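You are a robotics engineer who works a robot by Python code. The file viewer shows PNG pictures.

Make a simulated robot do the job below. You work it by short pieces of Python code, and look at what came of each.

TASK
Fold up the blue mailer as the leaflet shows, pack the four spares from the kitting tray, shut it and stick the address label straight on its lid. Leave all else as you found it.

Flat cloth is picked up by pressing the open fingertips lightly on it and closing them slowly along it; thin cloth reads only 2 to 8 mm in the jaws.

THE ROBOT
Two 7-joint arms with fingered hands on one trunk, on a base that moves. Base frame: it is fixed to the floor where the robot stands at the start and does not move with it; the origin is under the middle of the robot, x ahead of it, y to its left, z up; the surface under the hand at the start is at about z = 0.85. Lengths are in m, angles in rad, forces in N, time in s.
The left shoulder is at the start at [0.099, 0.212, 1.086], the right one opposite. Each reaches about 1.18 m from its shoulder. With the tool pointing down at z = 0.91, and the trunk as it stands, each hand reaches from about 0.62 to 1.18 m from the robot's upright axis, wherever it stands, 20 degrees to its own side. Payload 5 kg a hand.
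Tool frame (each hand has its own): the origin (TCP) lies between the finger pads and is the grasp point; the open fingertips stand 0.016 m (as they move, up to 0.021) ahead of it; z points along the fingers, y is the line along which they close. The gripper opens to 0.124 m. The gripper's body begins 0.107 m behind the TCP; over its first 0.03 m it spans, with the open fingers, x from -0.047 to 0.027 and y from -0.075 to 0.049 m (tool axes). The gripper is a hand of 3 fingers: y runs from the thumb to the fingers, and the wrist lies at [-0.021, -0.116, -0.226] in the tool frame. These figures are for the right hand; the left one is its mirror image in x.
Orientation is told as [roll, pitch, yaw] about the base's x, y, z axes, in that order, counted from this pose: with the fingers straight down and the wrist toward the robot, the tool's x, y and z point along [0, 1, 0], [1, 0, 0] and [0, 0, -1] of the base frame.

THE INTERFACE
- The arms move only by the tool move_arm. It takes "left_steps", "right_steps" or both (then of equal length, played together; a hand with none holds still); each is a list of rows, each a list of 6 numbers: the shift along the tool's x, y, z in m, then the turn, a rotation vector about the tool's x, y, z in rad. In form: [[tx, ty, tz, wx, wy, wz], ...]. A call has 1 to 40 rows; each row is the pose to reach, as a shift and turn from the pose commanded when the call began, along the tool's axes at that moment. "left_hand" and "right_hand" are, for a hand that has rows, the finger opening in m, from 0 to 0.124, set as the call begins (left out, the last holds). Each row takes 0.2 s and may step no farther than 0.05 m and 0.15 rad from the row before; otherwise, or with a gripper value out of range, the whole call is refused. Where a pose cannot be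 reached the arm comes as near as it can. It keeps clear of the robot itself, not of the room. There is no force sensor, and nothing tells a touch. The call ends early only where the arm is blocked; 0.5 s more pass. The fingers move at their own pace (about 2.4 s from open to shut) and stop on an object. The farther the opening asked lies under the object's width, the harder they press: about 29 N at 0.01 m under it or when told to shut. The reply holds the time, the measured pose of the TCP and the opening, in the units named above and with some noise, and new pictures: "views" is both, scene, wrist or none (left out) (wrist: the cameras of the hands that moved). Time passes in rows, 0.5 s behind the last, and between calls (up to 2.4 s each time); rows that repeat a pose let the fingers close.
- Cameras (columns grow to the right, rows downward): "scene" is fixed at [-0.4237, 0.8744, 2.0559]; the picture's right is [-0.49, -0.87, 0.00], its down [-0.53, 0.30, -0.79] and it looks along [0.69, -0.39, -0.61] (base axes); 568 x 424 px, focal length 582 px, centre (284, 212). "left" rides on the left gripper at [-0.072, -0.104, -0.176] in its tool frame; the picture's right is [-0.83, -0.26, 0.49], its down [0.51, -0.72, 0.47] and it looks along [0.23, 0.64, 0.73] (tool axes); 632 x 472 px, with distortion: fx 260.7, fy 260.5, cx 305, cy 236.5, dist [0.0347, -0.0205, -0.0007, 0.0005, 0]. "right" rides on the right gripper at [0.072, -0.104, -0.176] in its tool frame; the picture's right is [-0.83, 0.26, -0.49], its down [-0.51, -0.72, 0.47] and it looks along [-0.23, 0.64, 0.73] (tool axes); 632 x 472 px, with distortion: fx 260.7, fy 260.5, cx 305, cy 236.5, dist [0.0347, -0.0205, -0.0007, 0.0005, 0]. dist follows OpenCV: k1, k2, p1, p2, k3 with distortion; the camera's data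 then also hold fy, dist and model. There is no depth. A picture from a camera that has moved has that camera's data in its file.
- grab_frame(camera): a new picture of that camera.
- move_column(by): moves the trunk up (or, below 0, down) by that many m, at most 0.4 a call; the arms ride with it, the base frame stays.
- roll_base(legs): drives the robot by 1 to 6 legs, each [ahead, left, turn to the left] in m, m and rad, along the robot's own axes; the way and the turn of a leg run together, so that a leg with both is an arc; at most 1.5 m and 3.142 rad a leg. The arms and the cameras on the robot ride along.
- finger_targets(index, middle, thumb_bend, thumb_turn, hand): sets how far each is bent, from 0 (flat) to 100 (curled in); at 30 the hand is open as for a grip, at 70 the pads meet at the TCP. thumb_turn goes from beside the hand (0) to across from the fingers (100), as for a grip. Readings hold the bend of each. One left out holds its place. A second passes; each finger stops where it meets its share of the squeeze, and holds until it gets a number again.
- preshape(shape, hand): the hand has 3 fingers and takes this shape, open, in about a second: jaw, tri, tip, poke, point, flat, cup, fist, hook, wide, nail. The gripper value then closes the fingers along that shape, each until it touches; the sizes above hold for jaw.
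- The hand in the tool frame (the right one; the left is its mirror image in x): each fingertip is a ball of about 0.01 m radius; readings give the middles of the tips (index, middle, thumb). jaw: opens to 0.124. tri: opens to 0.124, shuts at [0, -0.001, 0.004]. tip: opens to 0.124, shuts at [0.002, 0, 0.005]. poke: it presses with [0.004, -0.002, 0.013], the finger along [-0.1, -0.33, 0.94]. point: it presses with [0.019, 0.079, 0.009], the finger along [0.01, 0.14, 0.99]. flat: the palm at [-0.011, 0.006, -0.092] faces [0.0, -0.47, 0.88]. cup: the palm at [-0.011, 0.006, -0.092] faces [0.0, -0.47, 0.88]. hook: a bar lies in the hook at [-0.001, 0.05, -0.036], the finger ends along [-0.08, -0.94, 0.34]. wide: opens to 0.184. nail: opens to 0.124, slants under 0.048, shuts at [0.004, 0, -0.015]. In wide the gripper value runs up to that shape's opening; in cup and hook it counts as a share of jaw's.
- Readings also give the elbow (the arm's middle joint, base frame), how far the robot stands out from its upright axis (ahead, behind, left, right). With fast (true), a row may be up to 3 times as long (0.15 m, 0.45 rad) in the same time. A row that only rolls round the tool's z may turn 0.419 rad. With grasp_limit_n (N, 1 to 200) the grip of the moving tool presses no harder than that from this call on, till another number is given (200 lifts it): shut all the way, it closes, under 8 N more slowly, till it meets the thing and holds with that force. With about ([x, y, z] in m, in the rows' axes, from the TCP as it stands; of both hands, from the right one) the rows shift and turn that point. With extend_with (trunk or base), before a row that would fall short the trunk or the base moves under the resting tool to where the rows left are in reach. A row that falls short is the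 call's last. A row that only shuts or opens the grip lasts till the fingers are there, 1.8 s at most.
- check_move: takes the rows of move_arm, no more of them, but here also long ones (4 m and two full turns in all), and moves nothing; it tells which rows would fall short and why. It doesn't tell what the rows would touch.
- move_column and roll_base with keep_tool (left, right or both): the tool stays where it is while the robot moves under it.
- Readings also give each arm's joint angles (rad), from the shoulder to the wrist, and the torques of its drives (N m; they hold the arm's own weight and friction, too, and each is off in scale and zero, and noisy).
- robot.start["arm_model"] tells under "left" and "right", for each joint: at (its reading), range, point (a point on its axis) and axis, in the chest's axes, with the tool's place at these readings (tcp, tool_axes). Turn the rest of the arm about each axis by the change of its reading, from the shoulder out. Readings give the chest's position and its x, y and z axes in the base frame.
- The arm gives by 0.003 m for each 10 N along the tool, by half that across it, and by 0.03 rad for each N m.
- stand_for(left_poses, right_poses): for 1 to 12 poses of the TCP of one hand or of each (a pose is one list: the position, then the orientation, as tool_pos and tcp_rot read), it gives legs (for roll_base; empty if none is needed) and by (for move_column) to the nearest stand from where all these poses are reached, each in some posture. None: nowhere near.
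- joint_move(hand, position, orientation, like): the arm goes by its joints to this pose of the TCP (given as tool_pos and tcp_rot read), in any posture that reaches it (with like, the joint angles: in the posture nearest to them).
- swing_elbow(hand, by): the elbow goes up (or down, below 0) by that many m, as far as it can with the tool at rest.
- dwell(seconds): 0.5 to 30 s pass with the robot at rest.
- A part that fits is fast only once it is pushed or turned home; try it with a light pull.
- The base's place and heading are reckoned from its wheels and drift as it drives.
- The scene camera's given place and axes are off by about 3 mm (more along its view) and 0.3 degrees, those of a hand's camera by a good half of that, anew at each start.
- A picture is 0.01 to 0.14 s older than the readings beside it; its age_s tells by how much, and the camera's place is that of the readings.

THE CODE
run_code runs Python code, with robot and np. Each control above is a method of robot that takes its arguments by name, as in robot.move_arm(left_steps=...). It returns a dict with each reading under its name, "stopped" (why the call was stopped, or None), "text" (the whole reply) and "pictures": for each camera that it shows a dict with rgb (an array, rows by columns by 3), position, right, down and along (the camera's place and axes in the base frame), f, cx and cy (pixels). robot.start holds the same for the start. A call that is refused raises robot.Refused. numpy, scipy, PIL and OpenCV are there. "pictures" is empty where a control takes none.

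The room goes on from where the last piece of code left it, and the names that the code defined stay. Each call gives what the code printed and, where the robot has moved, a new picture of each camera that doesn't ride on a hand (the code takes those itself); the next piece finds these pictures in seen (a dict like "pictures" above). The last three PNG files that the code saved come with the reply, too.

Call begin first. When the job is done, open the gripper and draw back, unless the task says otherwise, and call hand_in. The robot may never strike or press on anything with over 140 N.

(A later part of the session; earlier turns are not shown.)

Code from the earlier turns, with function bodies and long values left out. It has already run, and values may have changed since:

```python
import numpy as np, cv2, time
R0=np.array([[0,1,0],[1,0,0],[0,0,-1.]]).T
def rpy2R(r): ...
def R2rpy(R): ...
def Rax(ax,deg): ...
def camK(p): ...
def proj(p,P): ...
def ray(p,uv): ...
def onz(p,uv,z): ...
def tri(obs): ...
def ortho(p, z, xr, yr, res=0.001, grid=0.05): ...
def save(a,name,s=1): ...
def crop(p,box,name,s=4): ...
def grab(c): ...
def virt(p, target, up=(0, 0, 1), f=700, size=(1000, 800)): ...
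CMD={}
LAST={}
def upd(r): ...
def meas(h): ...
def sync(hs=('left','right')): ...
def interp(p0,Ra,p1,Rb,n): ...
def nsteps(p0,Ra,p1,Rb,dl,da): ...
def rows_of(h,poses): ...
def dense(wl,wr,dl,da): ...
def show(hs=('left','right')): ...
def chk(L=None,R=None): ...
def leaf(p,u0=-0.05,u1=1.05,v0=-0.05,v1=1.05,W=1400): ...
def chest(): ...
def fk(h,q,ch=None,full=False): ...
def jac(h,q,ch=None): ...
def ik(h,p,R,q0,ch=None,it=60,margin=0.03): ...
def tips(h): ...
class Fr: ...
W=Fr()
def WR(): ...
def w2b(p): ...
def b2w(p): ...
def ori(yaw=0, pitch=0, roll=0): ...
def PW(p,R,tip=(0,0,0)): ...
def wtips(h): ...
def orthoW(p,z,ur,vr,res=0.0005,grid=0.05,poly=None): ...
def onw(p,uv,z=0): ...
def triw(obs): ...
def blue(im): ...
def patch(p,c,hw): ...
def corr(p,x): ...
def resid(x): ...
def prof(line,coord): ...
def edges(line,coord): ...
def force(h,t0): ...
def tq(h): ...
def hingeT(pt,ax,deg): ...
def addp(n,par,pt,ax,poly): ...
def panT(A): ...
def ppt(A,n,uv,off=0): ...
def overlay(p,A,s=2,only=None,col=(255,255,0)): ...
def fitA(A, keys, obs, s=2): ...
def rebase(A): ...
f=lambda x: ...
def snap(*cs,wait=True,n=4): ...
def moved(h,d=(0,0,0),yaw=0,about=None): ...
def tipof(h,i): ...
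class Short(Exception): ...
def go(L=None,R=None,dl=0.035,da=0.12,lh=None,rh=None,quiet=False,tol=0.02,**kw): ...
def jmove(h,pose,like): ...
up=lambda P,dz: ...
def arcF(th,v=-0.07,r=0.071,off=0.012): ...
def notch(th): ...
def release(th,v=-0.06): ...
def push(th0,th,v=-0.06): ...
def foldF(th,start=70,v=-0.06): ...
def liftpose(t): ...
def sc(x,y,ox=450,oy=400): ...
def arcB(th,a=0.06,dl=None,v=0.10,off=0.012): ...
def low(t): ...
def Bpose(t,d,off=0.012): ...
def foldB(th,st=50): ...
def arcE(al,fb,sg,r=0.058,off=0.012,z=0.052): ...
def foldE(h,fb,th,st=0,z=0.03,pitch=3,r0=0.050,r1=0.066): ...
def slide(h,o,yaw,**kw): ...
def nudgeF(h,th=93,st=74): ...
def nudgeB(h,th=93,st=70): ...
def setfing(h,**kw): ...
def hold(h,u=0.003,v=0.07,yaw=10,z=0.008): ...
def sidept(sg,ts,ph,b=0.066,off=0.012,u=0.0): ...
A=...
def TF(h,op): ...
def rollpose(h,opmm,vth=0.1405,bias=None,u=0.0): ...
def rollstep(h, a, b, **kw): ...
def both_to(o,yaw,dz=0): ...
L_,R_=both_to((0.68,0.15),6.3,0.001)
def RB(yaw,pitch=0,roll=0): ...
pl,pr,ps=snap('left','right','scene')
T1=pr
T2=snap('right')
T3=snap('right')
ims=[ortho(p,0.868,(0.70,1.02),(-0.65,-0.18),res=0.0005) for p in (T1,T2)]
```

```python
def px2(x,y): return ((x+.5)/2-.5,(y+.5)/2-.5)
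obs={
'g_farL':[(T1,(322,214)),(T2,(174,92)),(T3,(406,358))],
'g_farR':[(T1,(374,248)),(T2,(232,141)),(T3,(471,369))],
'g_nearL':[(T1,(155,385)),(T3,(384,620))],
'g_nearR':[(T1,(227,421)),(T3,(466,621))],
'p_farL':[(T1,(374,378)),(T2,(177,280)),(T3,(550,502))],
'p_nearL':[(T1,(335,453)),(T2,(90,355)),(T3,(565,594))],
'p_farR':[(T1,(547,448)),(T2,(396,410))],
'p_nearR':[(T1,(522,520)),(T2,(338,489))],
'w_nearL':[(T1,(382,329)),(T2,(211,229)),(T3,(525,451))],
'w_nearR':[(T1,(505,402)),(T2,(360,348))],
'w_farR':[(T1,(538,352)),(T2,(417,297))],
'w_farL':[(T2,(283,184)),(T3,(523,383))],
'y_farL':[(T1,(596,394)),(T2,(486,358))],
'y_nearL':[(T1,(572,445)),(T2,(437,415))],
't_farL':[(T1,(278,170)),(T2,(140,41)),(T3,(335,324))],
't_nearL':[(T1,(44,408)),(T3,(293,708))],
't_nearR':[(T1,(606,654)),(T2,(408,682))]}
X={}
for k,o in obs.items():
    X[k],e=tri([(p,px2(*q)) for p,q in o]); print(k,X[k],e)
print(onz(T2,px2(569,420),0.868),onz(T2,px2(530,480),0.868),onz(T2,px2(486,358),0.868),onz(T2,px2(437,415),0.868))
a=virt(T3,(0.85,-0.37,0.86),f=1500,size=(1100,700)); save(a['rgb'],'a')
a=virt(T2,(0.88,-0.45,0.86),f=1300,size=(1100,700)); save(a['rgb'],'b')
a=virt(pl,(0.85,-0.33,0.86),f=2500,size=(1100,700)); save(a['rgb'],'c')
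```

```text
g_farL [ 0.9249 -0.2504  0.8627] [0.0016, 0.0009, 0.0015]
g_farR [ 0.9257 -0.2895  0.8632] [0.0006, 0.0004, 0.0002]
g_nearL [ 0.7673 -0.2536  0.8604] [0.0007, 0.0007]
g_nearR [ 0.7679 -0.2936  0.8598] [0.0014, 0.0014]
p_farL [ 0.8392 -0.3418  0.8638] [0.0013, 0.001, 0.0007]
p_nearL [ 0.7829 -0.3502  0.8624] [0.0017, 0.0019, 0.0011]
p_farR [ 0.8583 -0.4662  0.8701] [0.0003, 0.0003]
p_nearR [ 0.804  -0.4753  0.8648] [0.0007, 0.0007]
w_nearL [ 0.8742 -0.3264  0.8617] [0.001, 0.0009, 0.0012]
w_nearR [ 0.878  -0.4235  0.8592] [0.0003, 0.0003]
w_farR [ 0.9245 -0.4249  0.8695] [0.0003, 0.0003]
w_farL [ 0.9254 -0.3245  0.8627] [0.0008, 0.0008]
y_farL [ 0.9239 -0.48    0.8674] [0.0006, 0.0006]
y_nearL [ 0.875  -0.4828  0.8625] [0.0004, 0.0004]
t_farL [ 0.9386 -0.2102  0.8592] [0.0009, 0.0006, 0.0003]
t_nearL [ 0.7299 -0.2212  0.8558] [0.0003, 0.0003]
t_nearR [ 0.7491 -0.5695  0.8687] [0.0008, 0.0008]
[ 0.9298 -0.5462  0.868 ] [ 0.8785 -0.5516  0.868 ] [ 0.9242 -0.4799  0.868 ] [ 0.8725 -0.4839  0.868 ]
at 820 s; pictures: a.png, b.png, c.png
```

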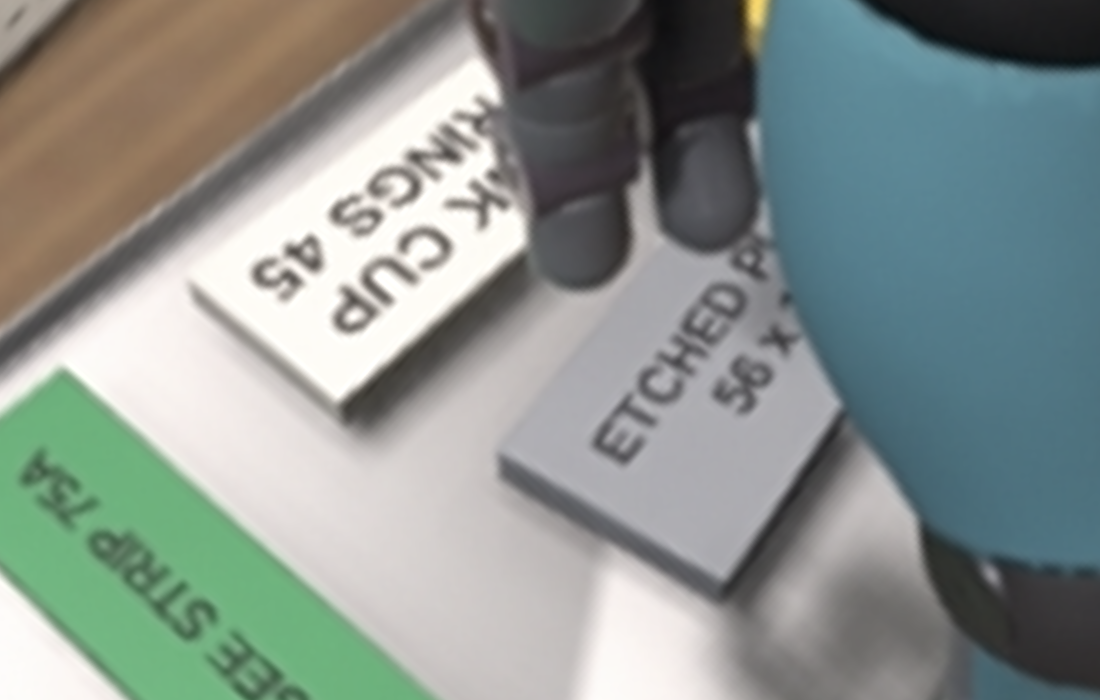

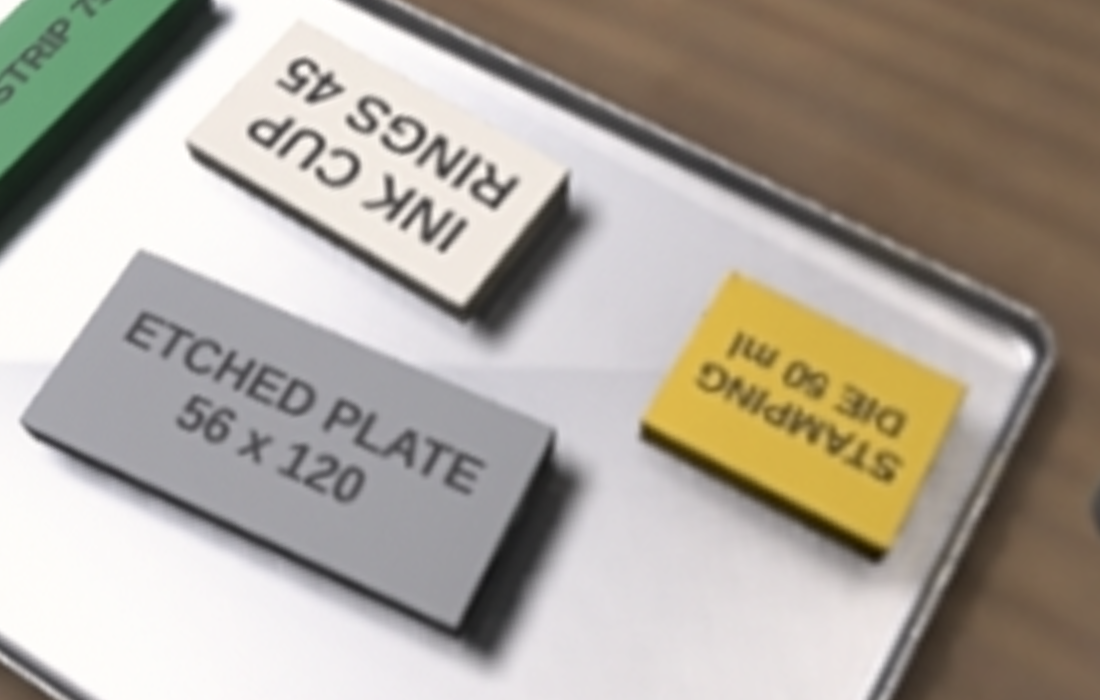

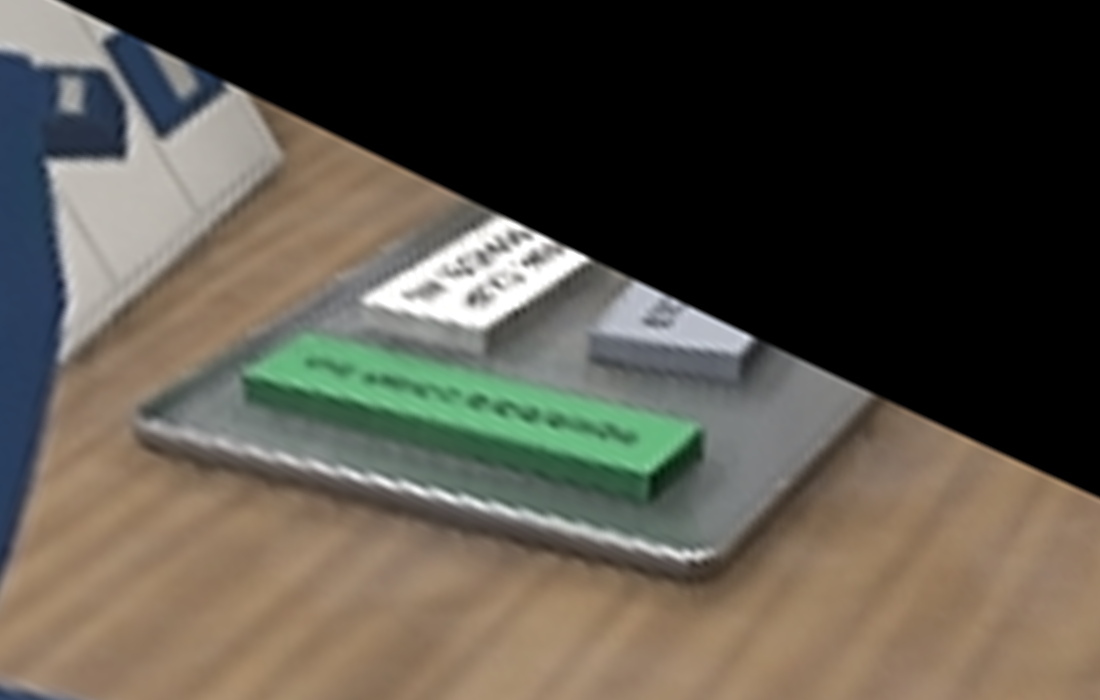

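```python
def goc(h,pose,n=1,axes=(1,1,1),**kw):
    k='L' if h=='left' else 'R'
    go(**{k:pose},quiet=True,**kw)
    for i in range(n):
        upd(robot.dwell(seconds=0.5))
        e=(meas(h)[0]-pose[0])*np.array(axes)
        if np.linalg.norm(e)<0.0012: break
        go(**{k:(CMD[h][0]-e,pose[1])},quiet=True)
    print(h,'at',meas(h)[0],'off',np.round((meas(h)[0]-pose[0])*1000,1),'q',LAST[h+'_joint angles'])
IT={'green':(np.array([0.8465,-0.272]),91.3,0.040),'plate':(np.array([0.821,-0.408]),9,0.057),'white':(np.array([0.900,-0.375]),0.7,0.052),'yellow':(np.array([0.904,-0.515]),4.6,0.052)}
def over(name,z):
    c,yaw,w=IT[name]; R=RB(yaw)
    return (np.r_[c,z]-R@np.array([-0.002,0,0]),R)
go(R=[(np.array([0.80,-0.30,0.97]),RB(30)),over('green',0.96)],rh=0.054)
goc('right',over('green',0.895))
pr=snap('right')
def mark(p,P,s=2,col=(255,0,0),im=None):
    if im is None: im=np.ascontiguousarray(cv2.resize(p['rgb'],None,fx=s,fy=s,interpolation=cv2.INTER_CUBIC))
    for q in proj(p,np.array(P)): cv2.drawMarker(im,tuple(np.round((q+.5)*s-.5).astype(int).tolist()),col,cv2.MARKER_CROSS,10,1)
    return im
tp=tips('right'); tp[:,2]=0.863
im=mark(pr,[X[k] for k in X]); save(mark(pr,tp,col=(0,0,255),im=im),'a')
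```

```text
right pos [ 0.8466 -0.2733  0.9583] err [ 2.1 -1.3 -1.7] rot err [ 0.4 -0.2  0.1] open 0.0532 q [2.051, 0.782, -1.094, 0.972, 1.904, -1.639, -1.234]
right at [ 0.8465 -0.2708  0.8943] off [ 2.   1.2 -0.7] q [1.969, 0.794, -1.101, 1.002, 1.895, -1.567, -1.265]
at 827 s; pictures: scene, a.png
```

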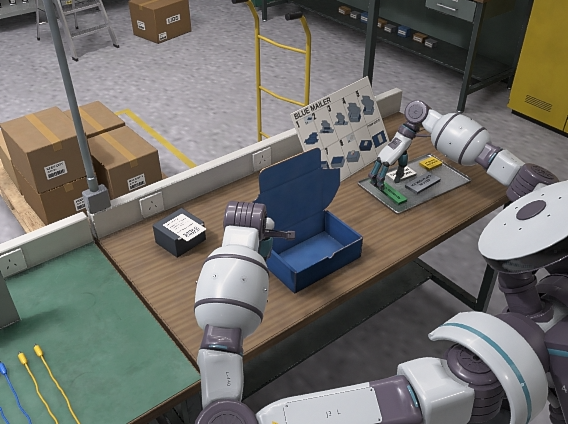

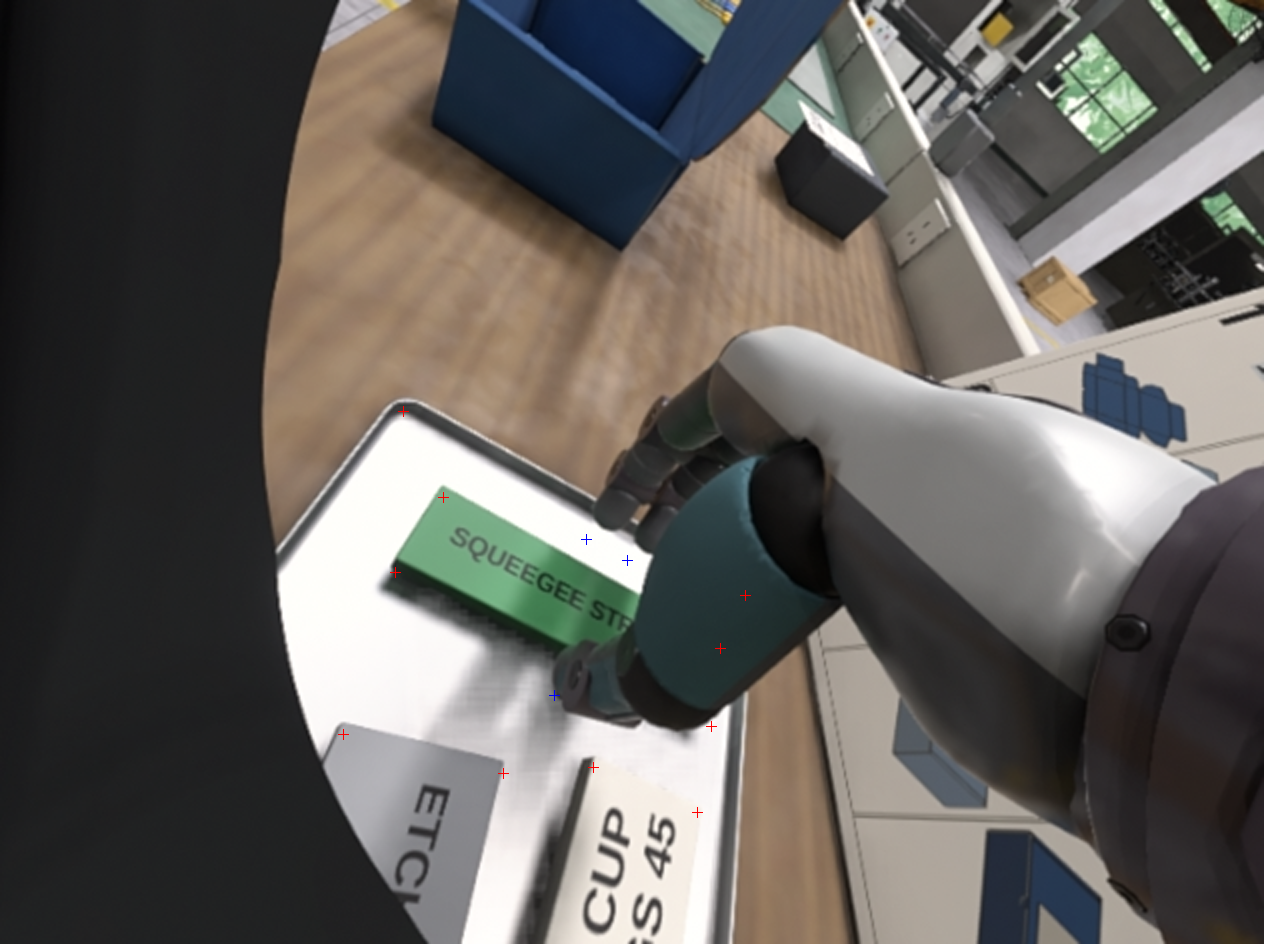

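```python
def descend(h,zs):
    k='L' if h=='left' else 'R'
    t0=None
    for z in zs:
        p,R=CMD[h]; go(**{k:(np.r_[p[:2],z],R)},dl=0.008,quiet=True)
        t=tq(h)
        if t0 is None: t0=t
        print('cmd',z,'z',round(meas(h)[0][2],4),'tipz',tips(h)[:,2].round(4),'F',np.round(force(h,t0),1))
print(CMD['right'][0])
descend('right',[0.880,0.875,0.872,0.870,0.868])
pr=snap('right'); crop(pr,(170,200,400,400),'a',5)
```

```text
[ 0.8425 -0.2706  0.8968]
cmd 0.88 z 0.8775 tipz [0.8723 0.8733 0.8728] F [0. 0. 0.]
cmd 0.875 z 0.8721 tipz [0.8669 0.8679 0.8674] F [-0.  -0.  -1.1]
cmd 0.872 z 0.8718 tipz [0.8666 0.8676 0.8671] F [-2.4 -0.7 -1.5]
cmd 0.87 z 0.8717 tipz [0.8665 0.8675 0.867 ] F [-0.8  0.9 -3.4]
cmd 0.868 z 0.8683 tipz [0.8632 0.8641 0.8652] F [-3.1 -0.2 -5.3]
at 830 s; pictures: scene, a.png
```

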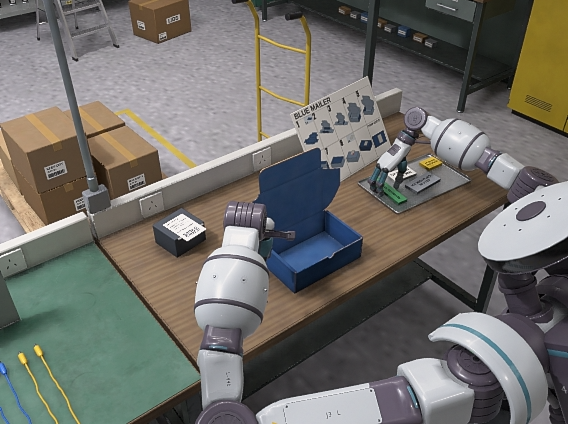

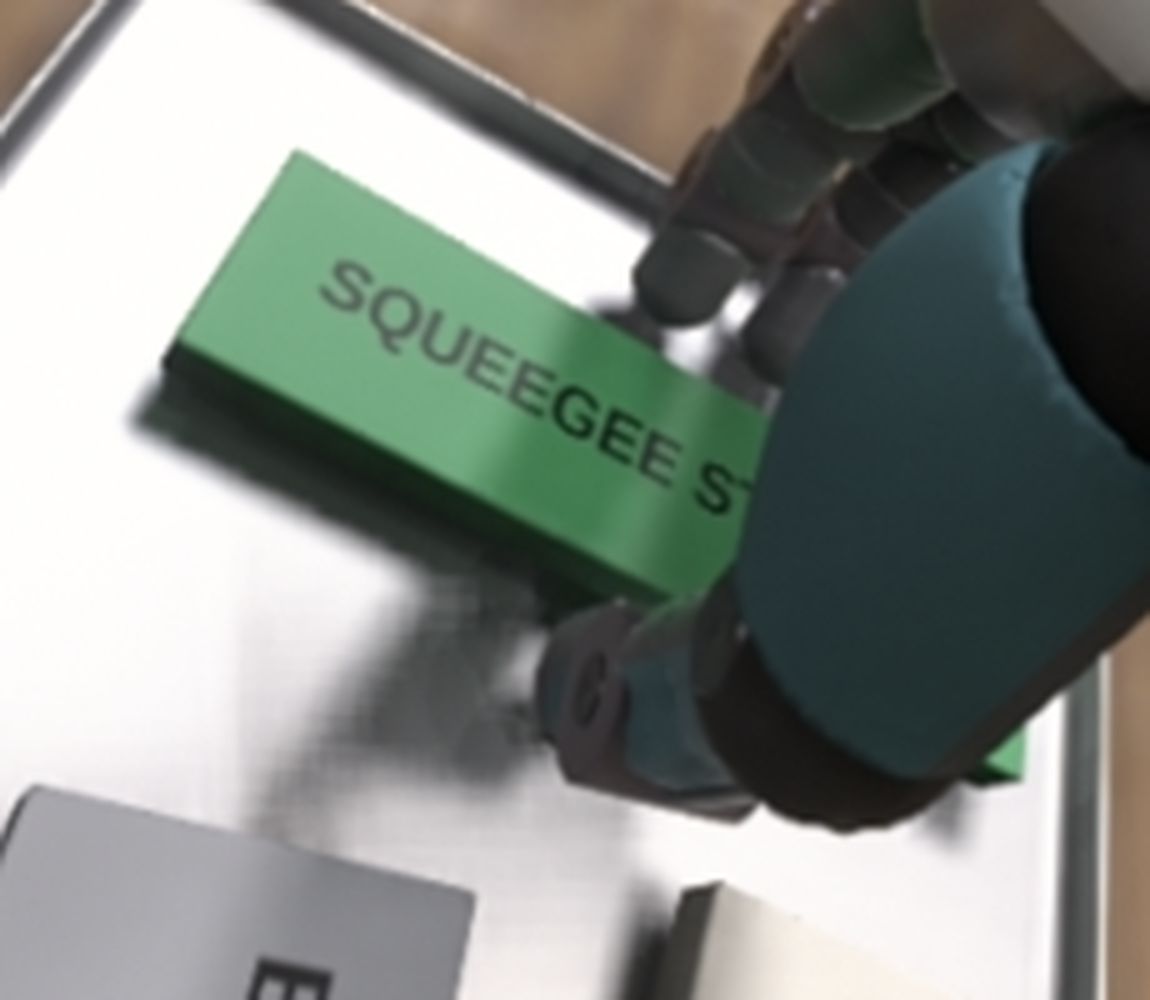

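```python
go(R=[CMD['right']]*6,rh=0.02,grasp_limit_n=10)
print(LAST['right_opening'],tips('right'))
go(R=moved('right',(0,0,0.04)),dl=0.008)
pl,pr=snap('left','right'); crop(pr,(170,200,400,400),'a',5)
a=virt(pl,(0.85,-0.27,0.89),f=2000,size=(900,600)); save(a['rgb'],'b')
```

```text
right pos [ 0.8449 -0.2694  0.8686] err [2.4 1.2 0.6] rot err [ 0.3  0.  -0. ] open 0.0364 q [1.951, 0.798, -1.126, 1.002, 1.911, -1.534, -1.285]
0.0364 [[ 0.8357 -0.2439  0.8632]
 [ 0.8608 -0.2421  0.8648]
 [ 0.8457 -0.2991  0.8651]]
right pos [ 0.845  -0.2693  0.9048] err [ 2.5  1.3 -3.2] rot err [-0.   0.1  0. ] open 0.0364 q [1.988, 0.794, -1.107, 1.002, 1.901, -1.578, -1.255]
at 834 s; pictures: scene, a.png, b.png
```

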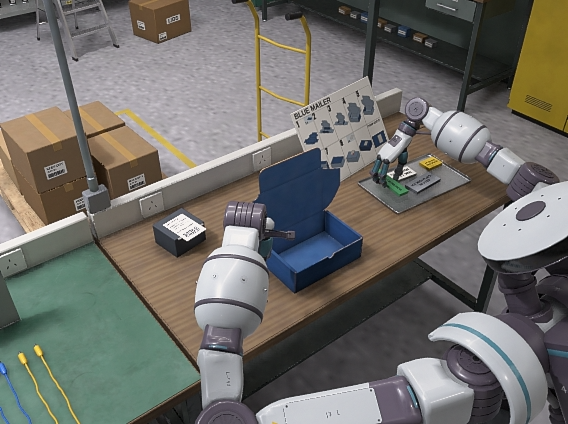

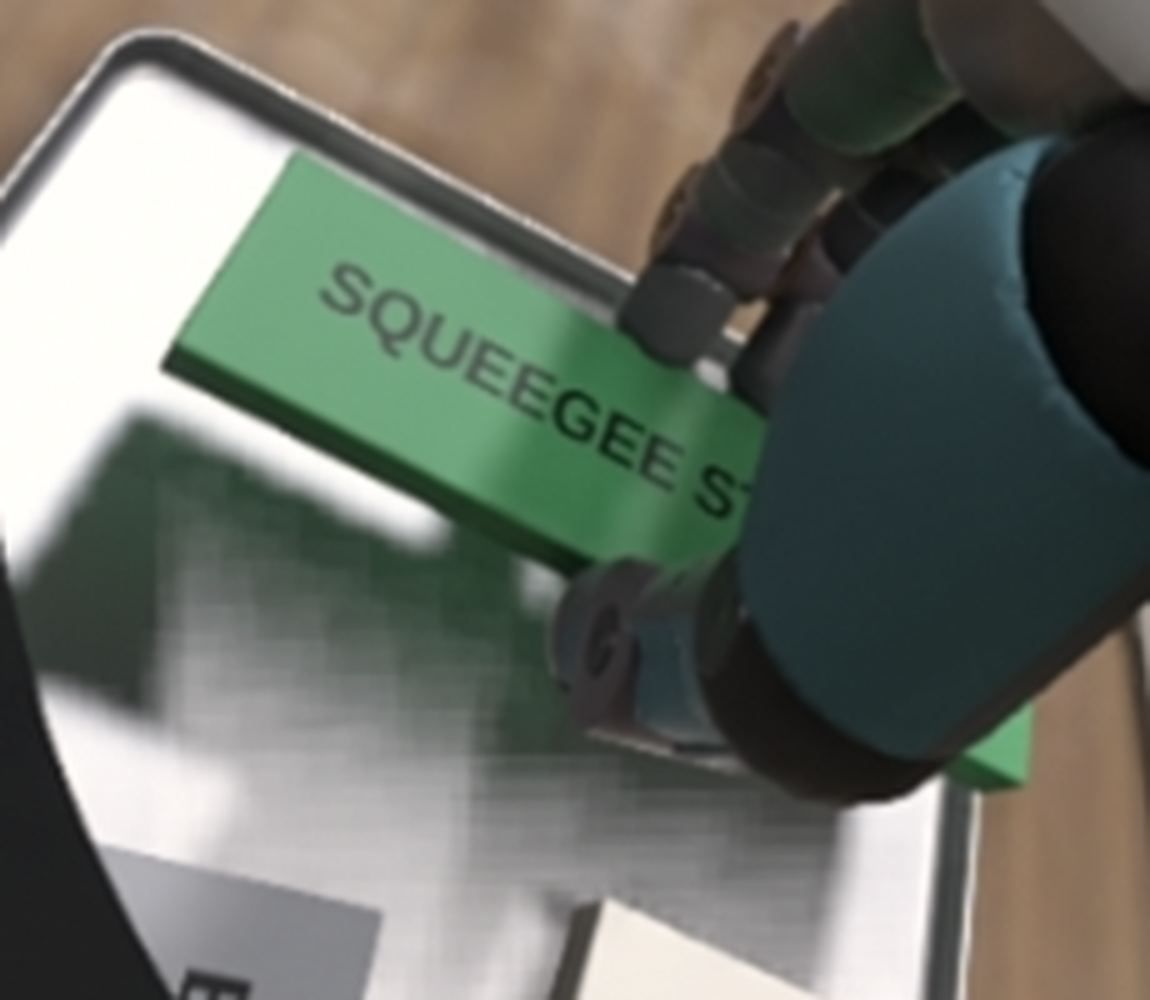

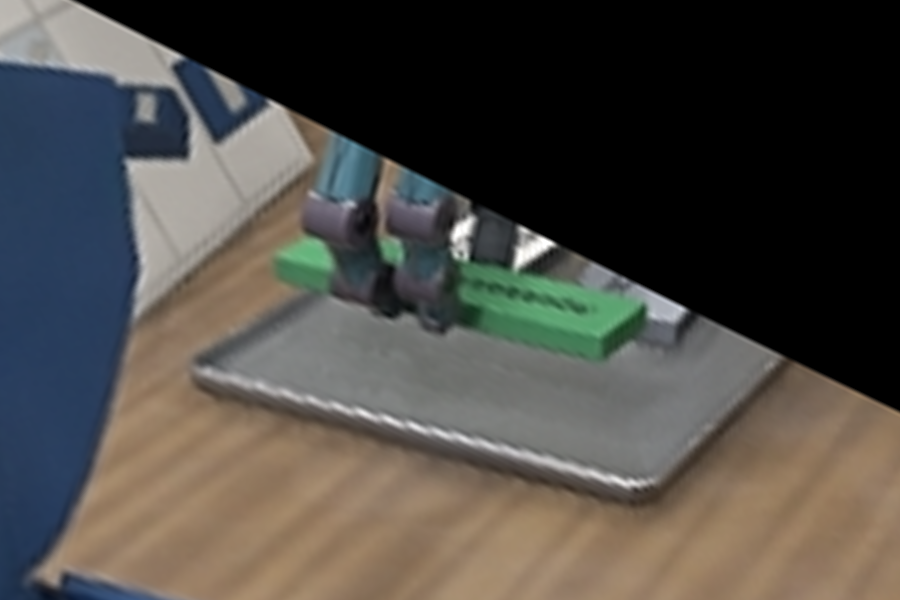

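```python
go(R=moved('right',(0,0,0.08)),dl=0.02,quiet=True)
go(R=[PW((0.02,-0.35,0.14),ori(45)),PW((-0.01,-0.22,0.14),ori(0)),PW((0.005,0.0,0.14),ori(0))],dl=0.025,da=0.1)
goc('right',PW((0.010,0.002,0.06),ori(0)),dl=0.02)
pl,pr=snap('left','right')
save(overlay(pl,A),'a');save(overlay(pr,A),'b')
```

```text
right pos [0.6877 0.1499 0.9881] err [ 2.7 -0.6 -1.9] rot err [-0.3 -0.2  0.2] open 0.0354 q [2.194, 0.438, -1.351, 1.822, 0.993, -1.646, 1.311]
right at [0.6896 0.1526 0.9122] off [-0.1 -0.5  2.2] q [2.1, 0.445, -1.412, 1.836, 0.89, -1.576, 1.351]
at 843 s; pictures: scene, a.png, b.png
```

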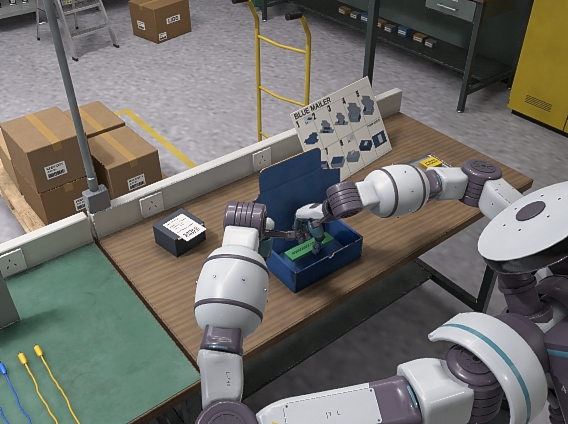

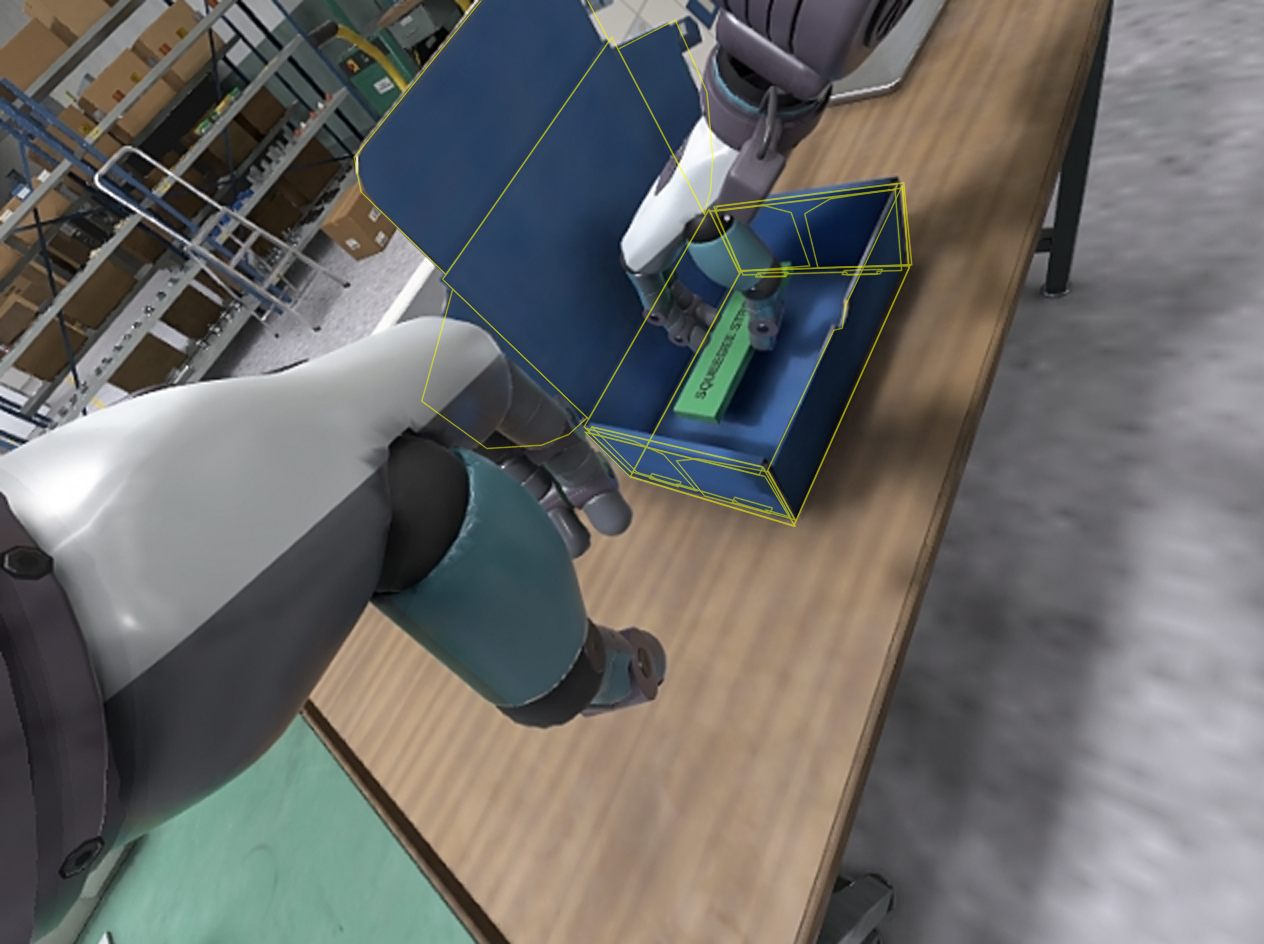

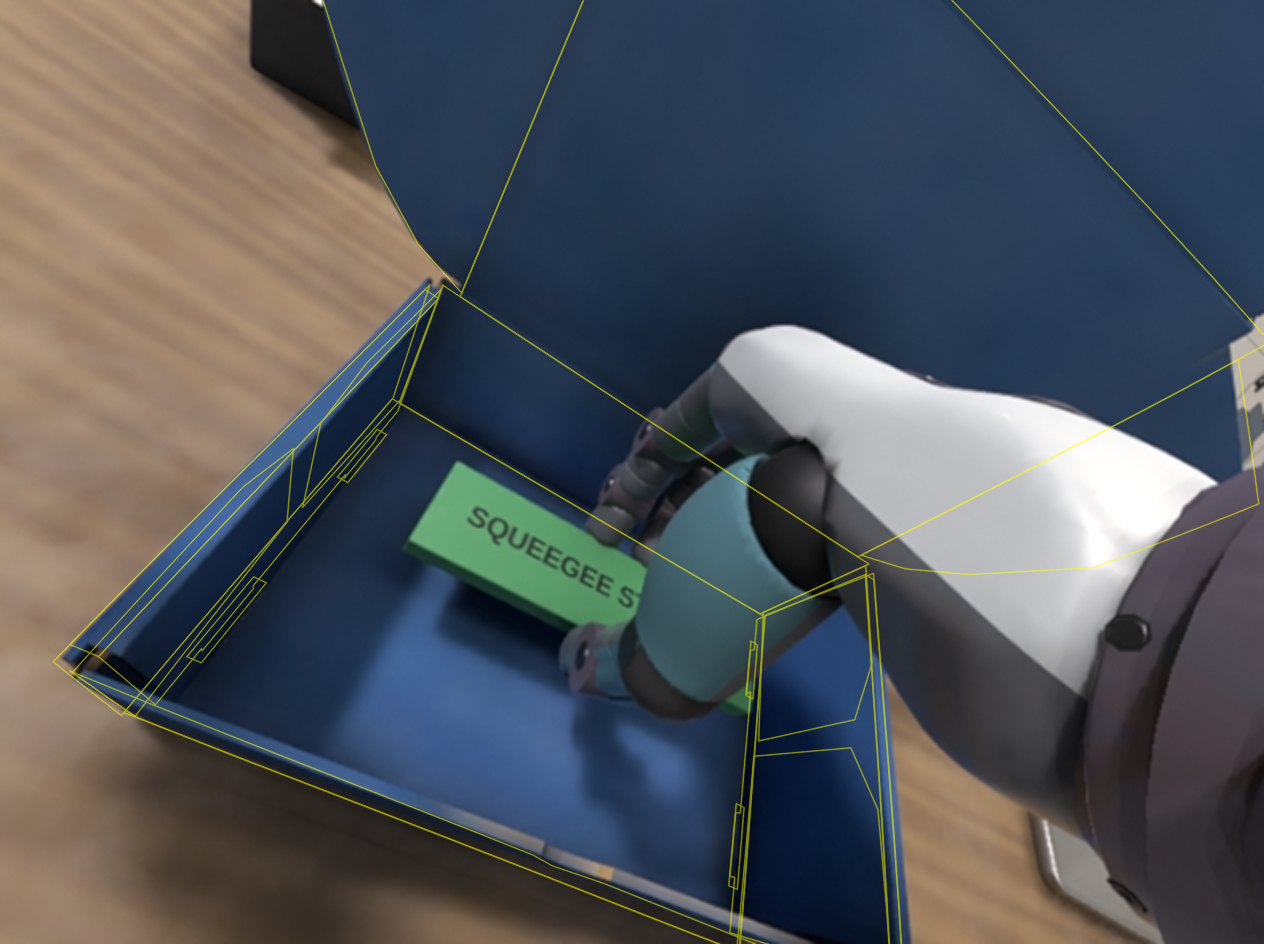

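```python
descend('right',[0.885,0.875,0.871,0.869])
go(R=[CMD['right']]*4,rh=0.052,quiet=True)
go(R=PW((0.005,0,0.13),ori(0)),dl=0.02,quiet=True)
go(R=[PW((-0.02,0,0.14),ori(50)),PW((-0.032,0,0.13),ori(101))],rh=0.06)
pl,pr=snap('left','right')
save(overlay(pl,A),'a');save(orthoW(pr,0.013,(-0.1,0.1),(-0.15,0.15),0.0003,grid=0.02),'b')
print(wtips('right'))
```

```text
cmd 0.885 z 0.8826 tipz [0.8772 0.8788 0.8791] F [0. 0. 0.]
cmd 0.875 z 0.8738 tipz [0.8684 0.87   0.8703] F [ 1.7  0.8 -0.9]
cmd 0.871 z 0.8693 tipz [0.8639 0.8655 0.8658] F [-0.7  0.6 -2.5]
cmd 0.869 z 0.8692 tipz [0.8638 0.8648 0.8657] F [ 0.5  1.  -6.2]
right pos [0.6491 0.1457 0.9776] err [ 0.9 -0.8 -2.4] rot err [ 0.3 -0.   0.1] open 0.0586 q [2.039, 0.469, -1.157, 1.56, 1.84, -1.401, -0.668]
[[-0.0463  0.0365  0.1226]
 [-0.0238  0.0415  0.1227]
 [-0.0238 -0.0412  0.1248]]
at 854 s; pictures: scene, a.png, b.png
```

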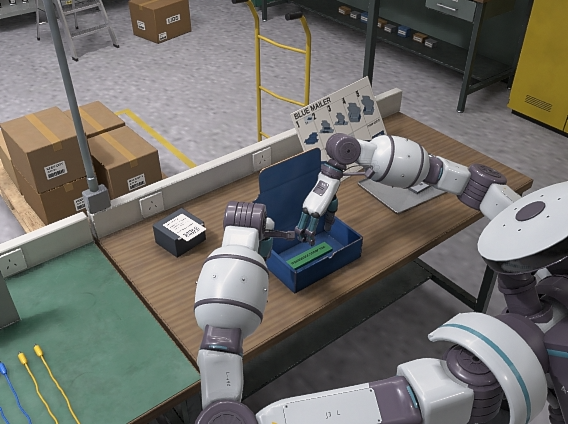

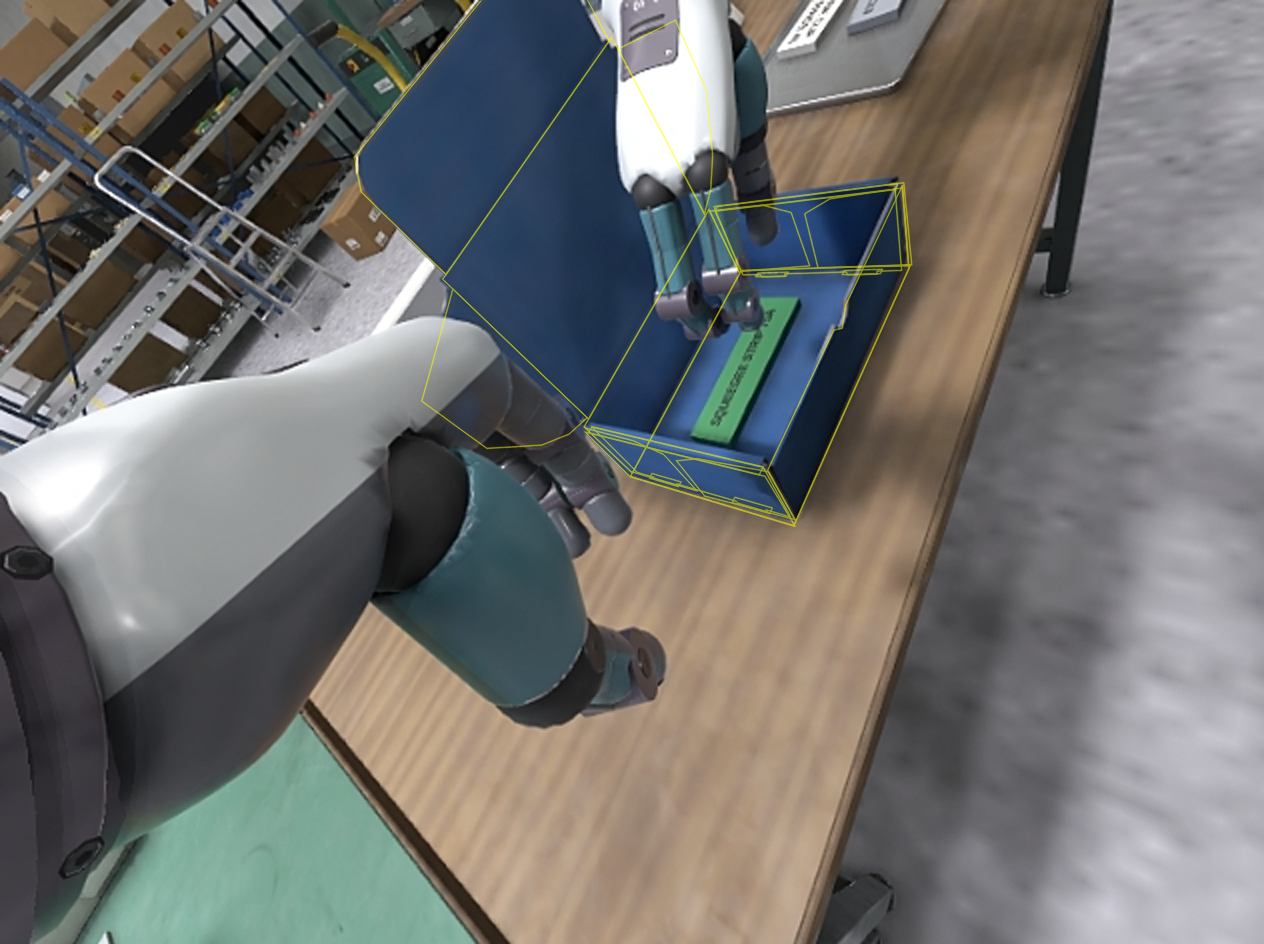

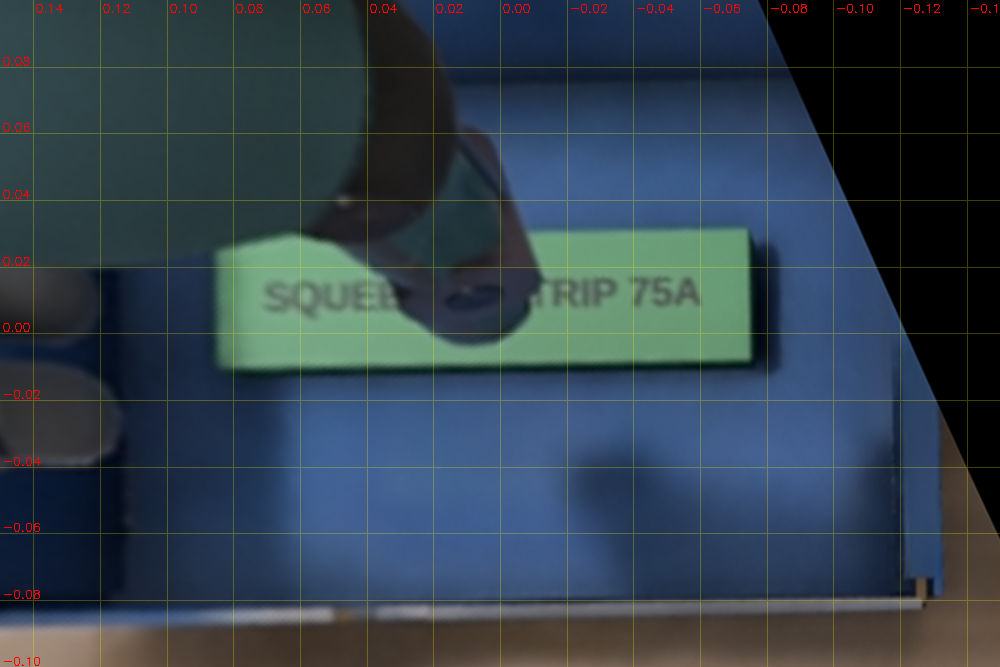

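```python
goc('right',PW((-0.032,0.003,0.0215),ori(101)),dl=0.015)
print(wtips('right'))
go(R=(CMD['right'][0]+WR()@np.array([0.047,0,0]),CMD['right'][1]),dl=0.006)
print(wtips('right'))
go(R=(CMD['right'][0]+WR()@np.array([-0.01,0,0]),CMD['right'][1]),quiet=True)
go(R=PW((0.0,0,0.14),ori(101)),dl=0.025,quiet=True)
pl,pr=snap('left','right')
save(overlay(pl,A),'a');save(orthoW(pr,0.013,(-0.1,0.1),(-0.15,0.15),0.0003,grid=0.02),'b')
```

```text
right at [0.6498 0.1498 0.8722] off [1.9 0.3 0.7] q [1.904, 0.48, -1.199, 1.578, 1.745, -1.311, -0.726]
[[-0.0454  0.0405  0.0171]
 [-0.0229  0.0455  0.0171]
 [-0.0228 -0.0371  0.0191]]
right pos [0.6964 0.1545 0.8741] err [ 1.1 -0.1 -0.4] rot err [ 0.3  0.1 -0.3] open 0.0584 q [1.93, 0.422, -1.197, 1.415, 1.77, -1.342, -0.826]
[[ 0.0015  0.0401  0.019 ]
 [ 0.0239  0.0451  0.019 ]
 [ 0.024  -0.0376  0.021 ]]
at 862 s; pictures: scene, a.png, b.png
```

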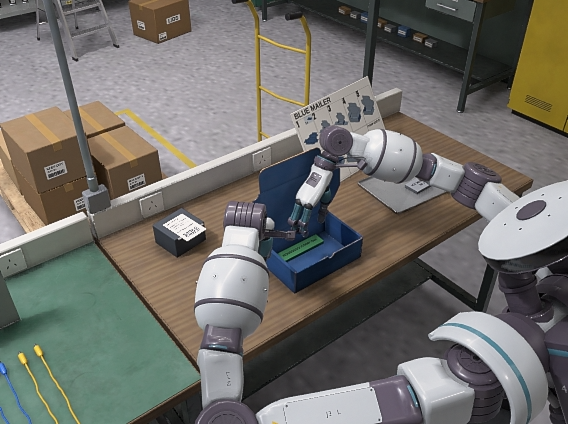

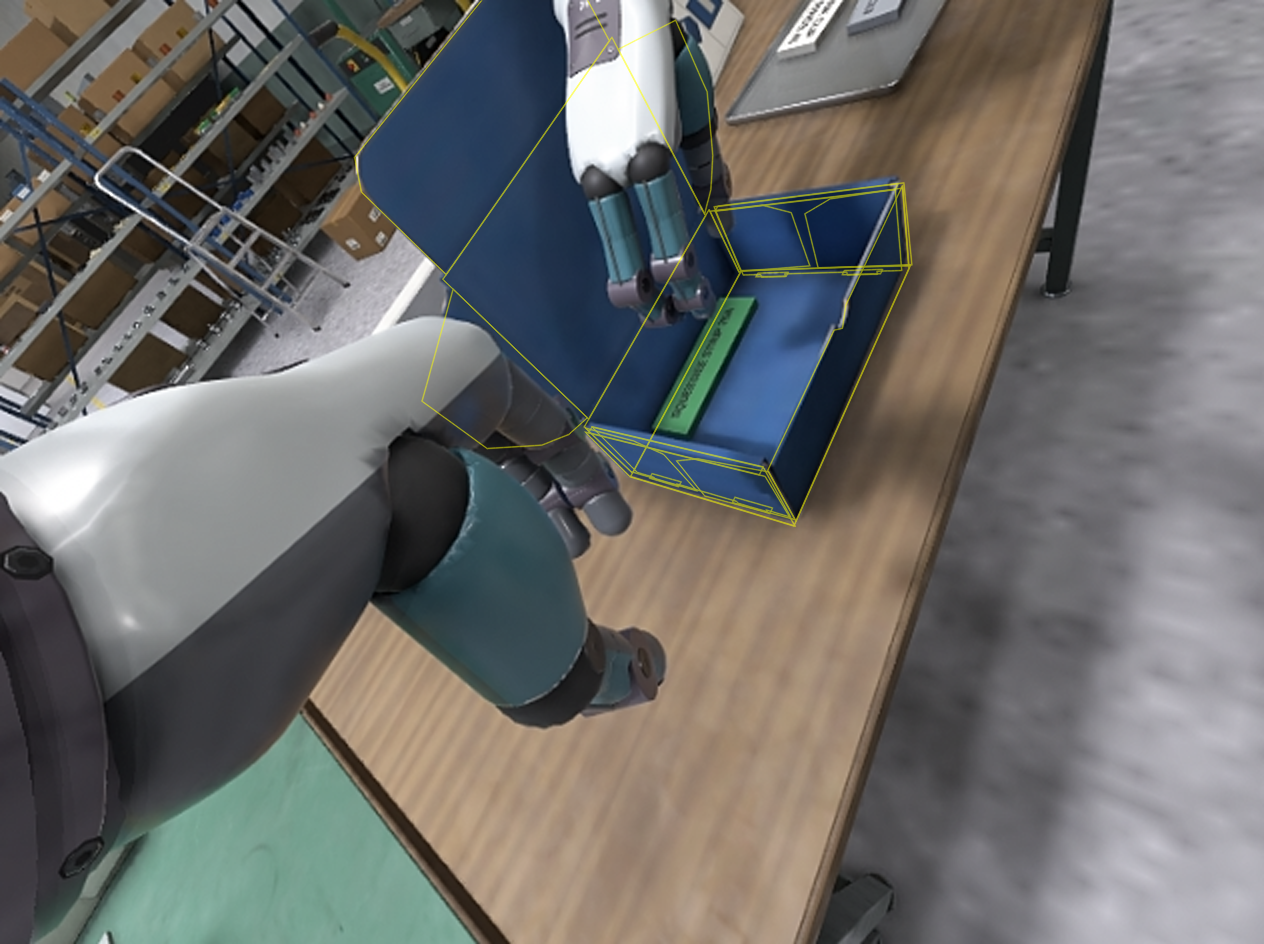

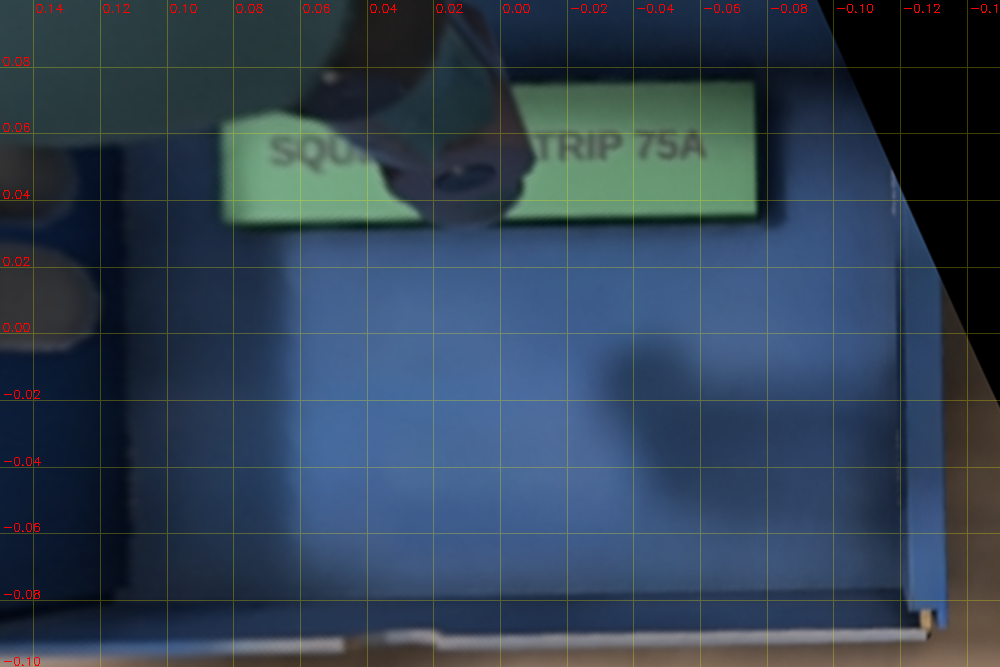

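```python
IT['white']=(np.array([0.900,-0.3735]),90.7,0.098)
path=[PW((-0.01,-0.22,0.15),ori(90)),(np.array([0.82,-0.33,0.97]),RB(90.7)),over('white',0.95),over('white',0.868)]
chk(R=path)
```

```text
every row is in reach
right fingertips at the last pose, as now bent (base frame): [[0.891, -0.334, 0.861], [0.914, -0.334, 0.861], [0.9, -0.415, 0.863]]
at 862 s; pictures: scene
```

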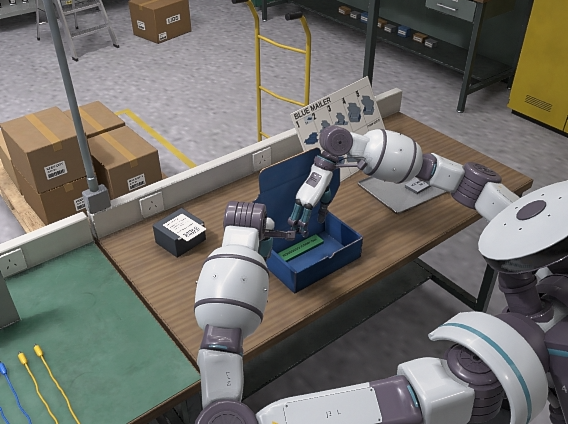

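```python
go(R=path[:3],rh=0.114)
goc('right',over('white',0.89))
pr=snap('right')
tp=tips('right'); print(tp); tp[:,2]=0.863
im=mark(pr,[X[k] for k in X]); save(mark(pr,tp,col=(0,0,255),im=im),'a')
```

```text
right pos [ 0.8992 -0.3757  0.9471] err [ 1.2 -2.2 -2.9] rot err [-0.1 -0.  -0.2] open 0.115 q [2.208, 0.541, -1.101, 0.216, 1.749, -1.806, -1.684]
right at [ 0.8991 -0.3705  0.8888] off [ 1.1  3.  -1.2] q [2.101, 0.59, -1.056, 0.34, 1.747, -1.744, -1.655]
[[ 0.8895 -0.3044  0.8836]
 [ 0.9132 -0.3043  0.8841]
 [ 0.8998 -0.4391  0.8843]]
at 869 s; pictures: scene, a.png
```

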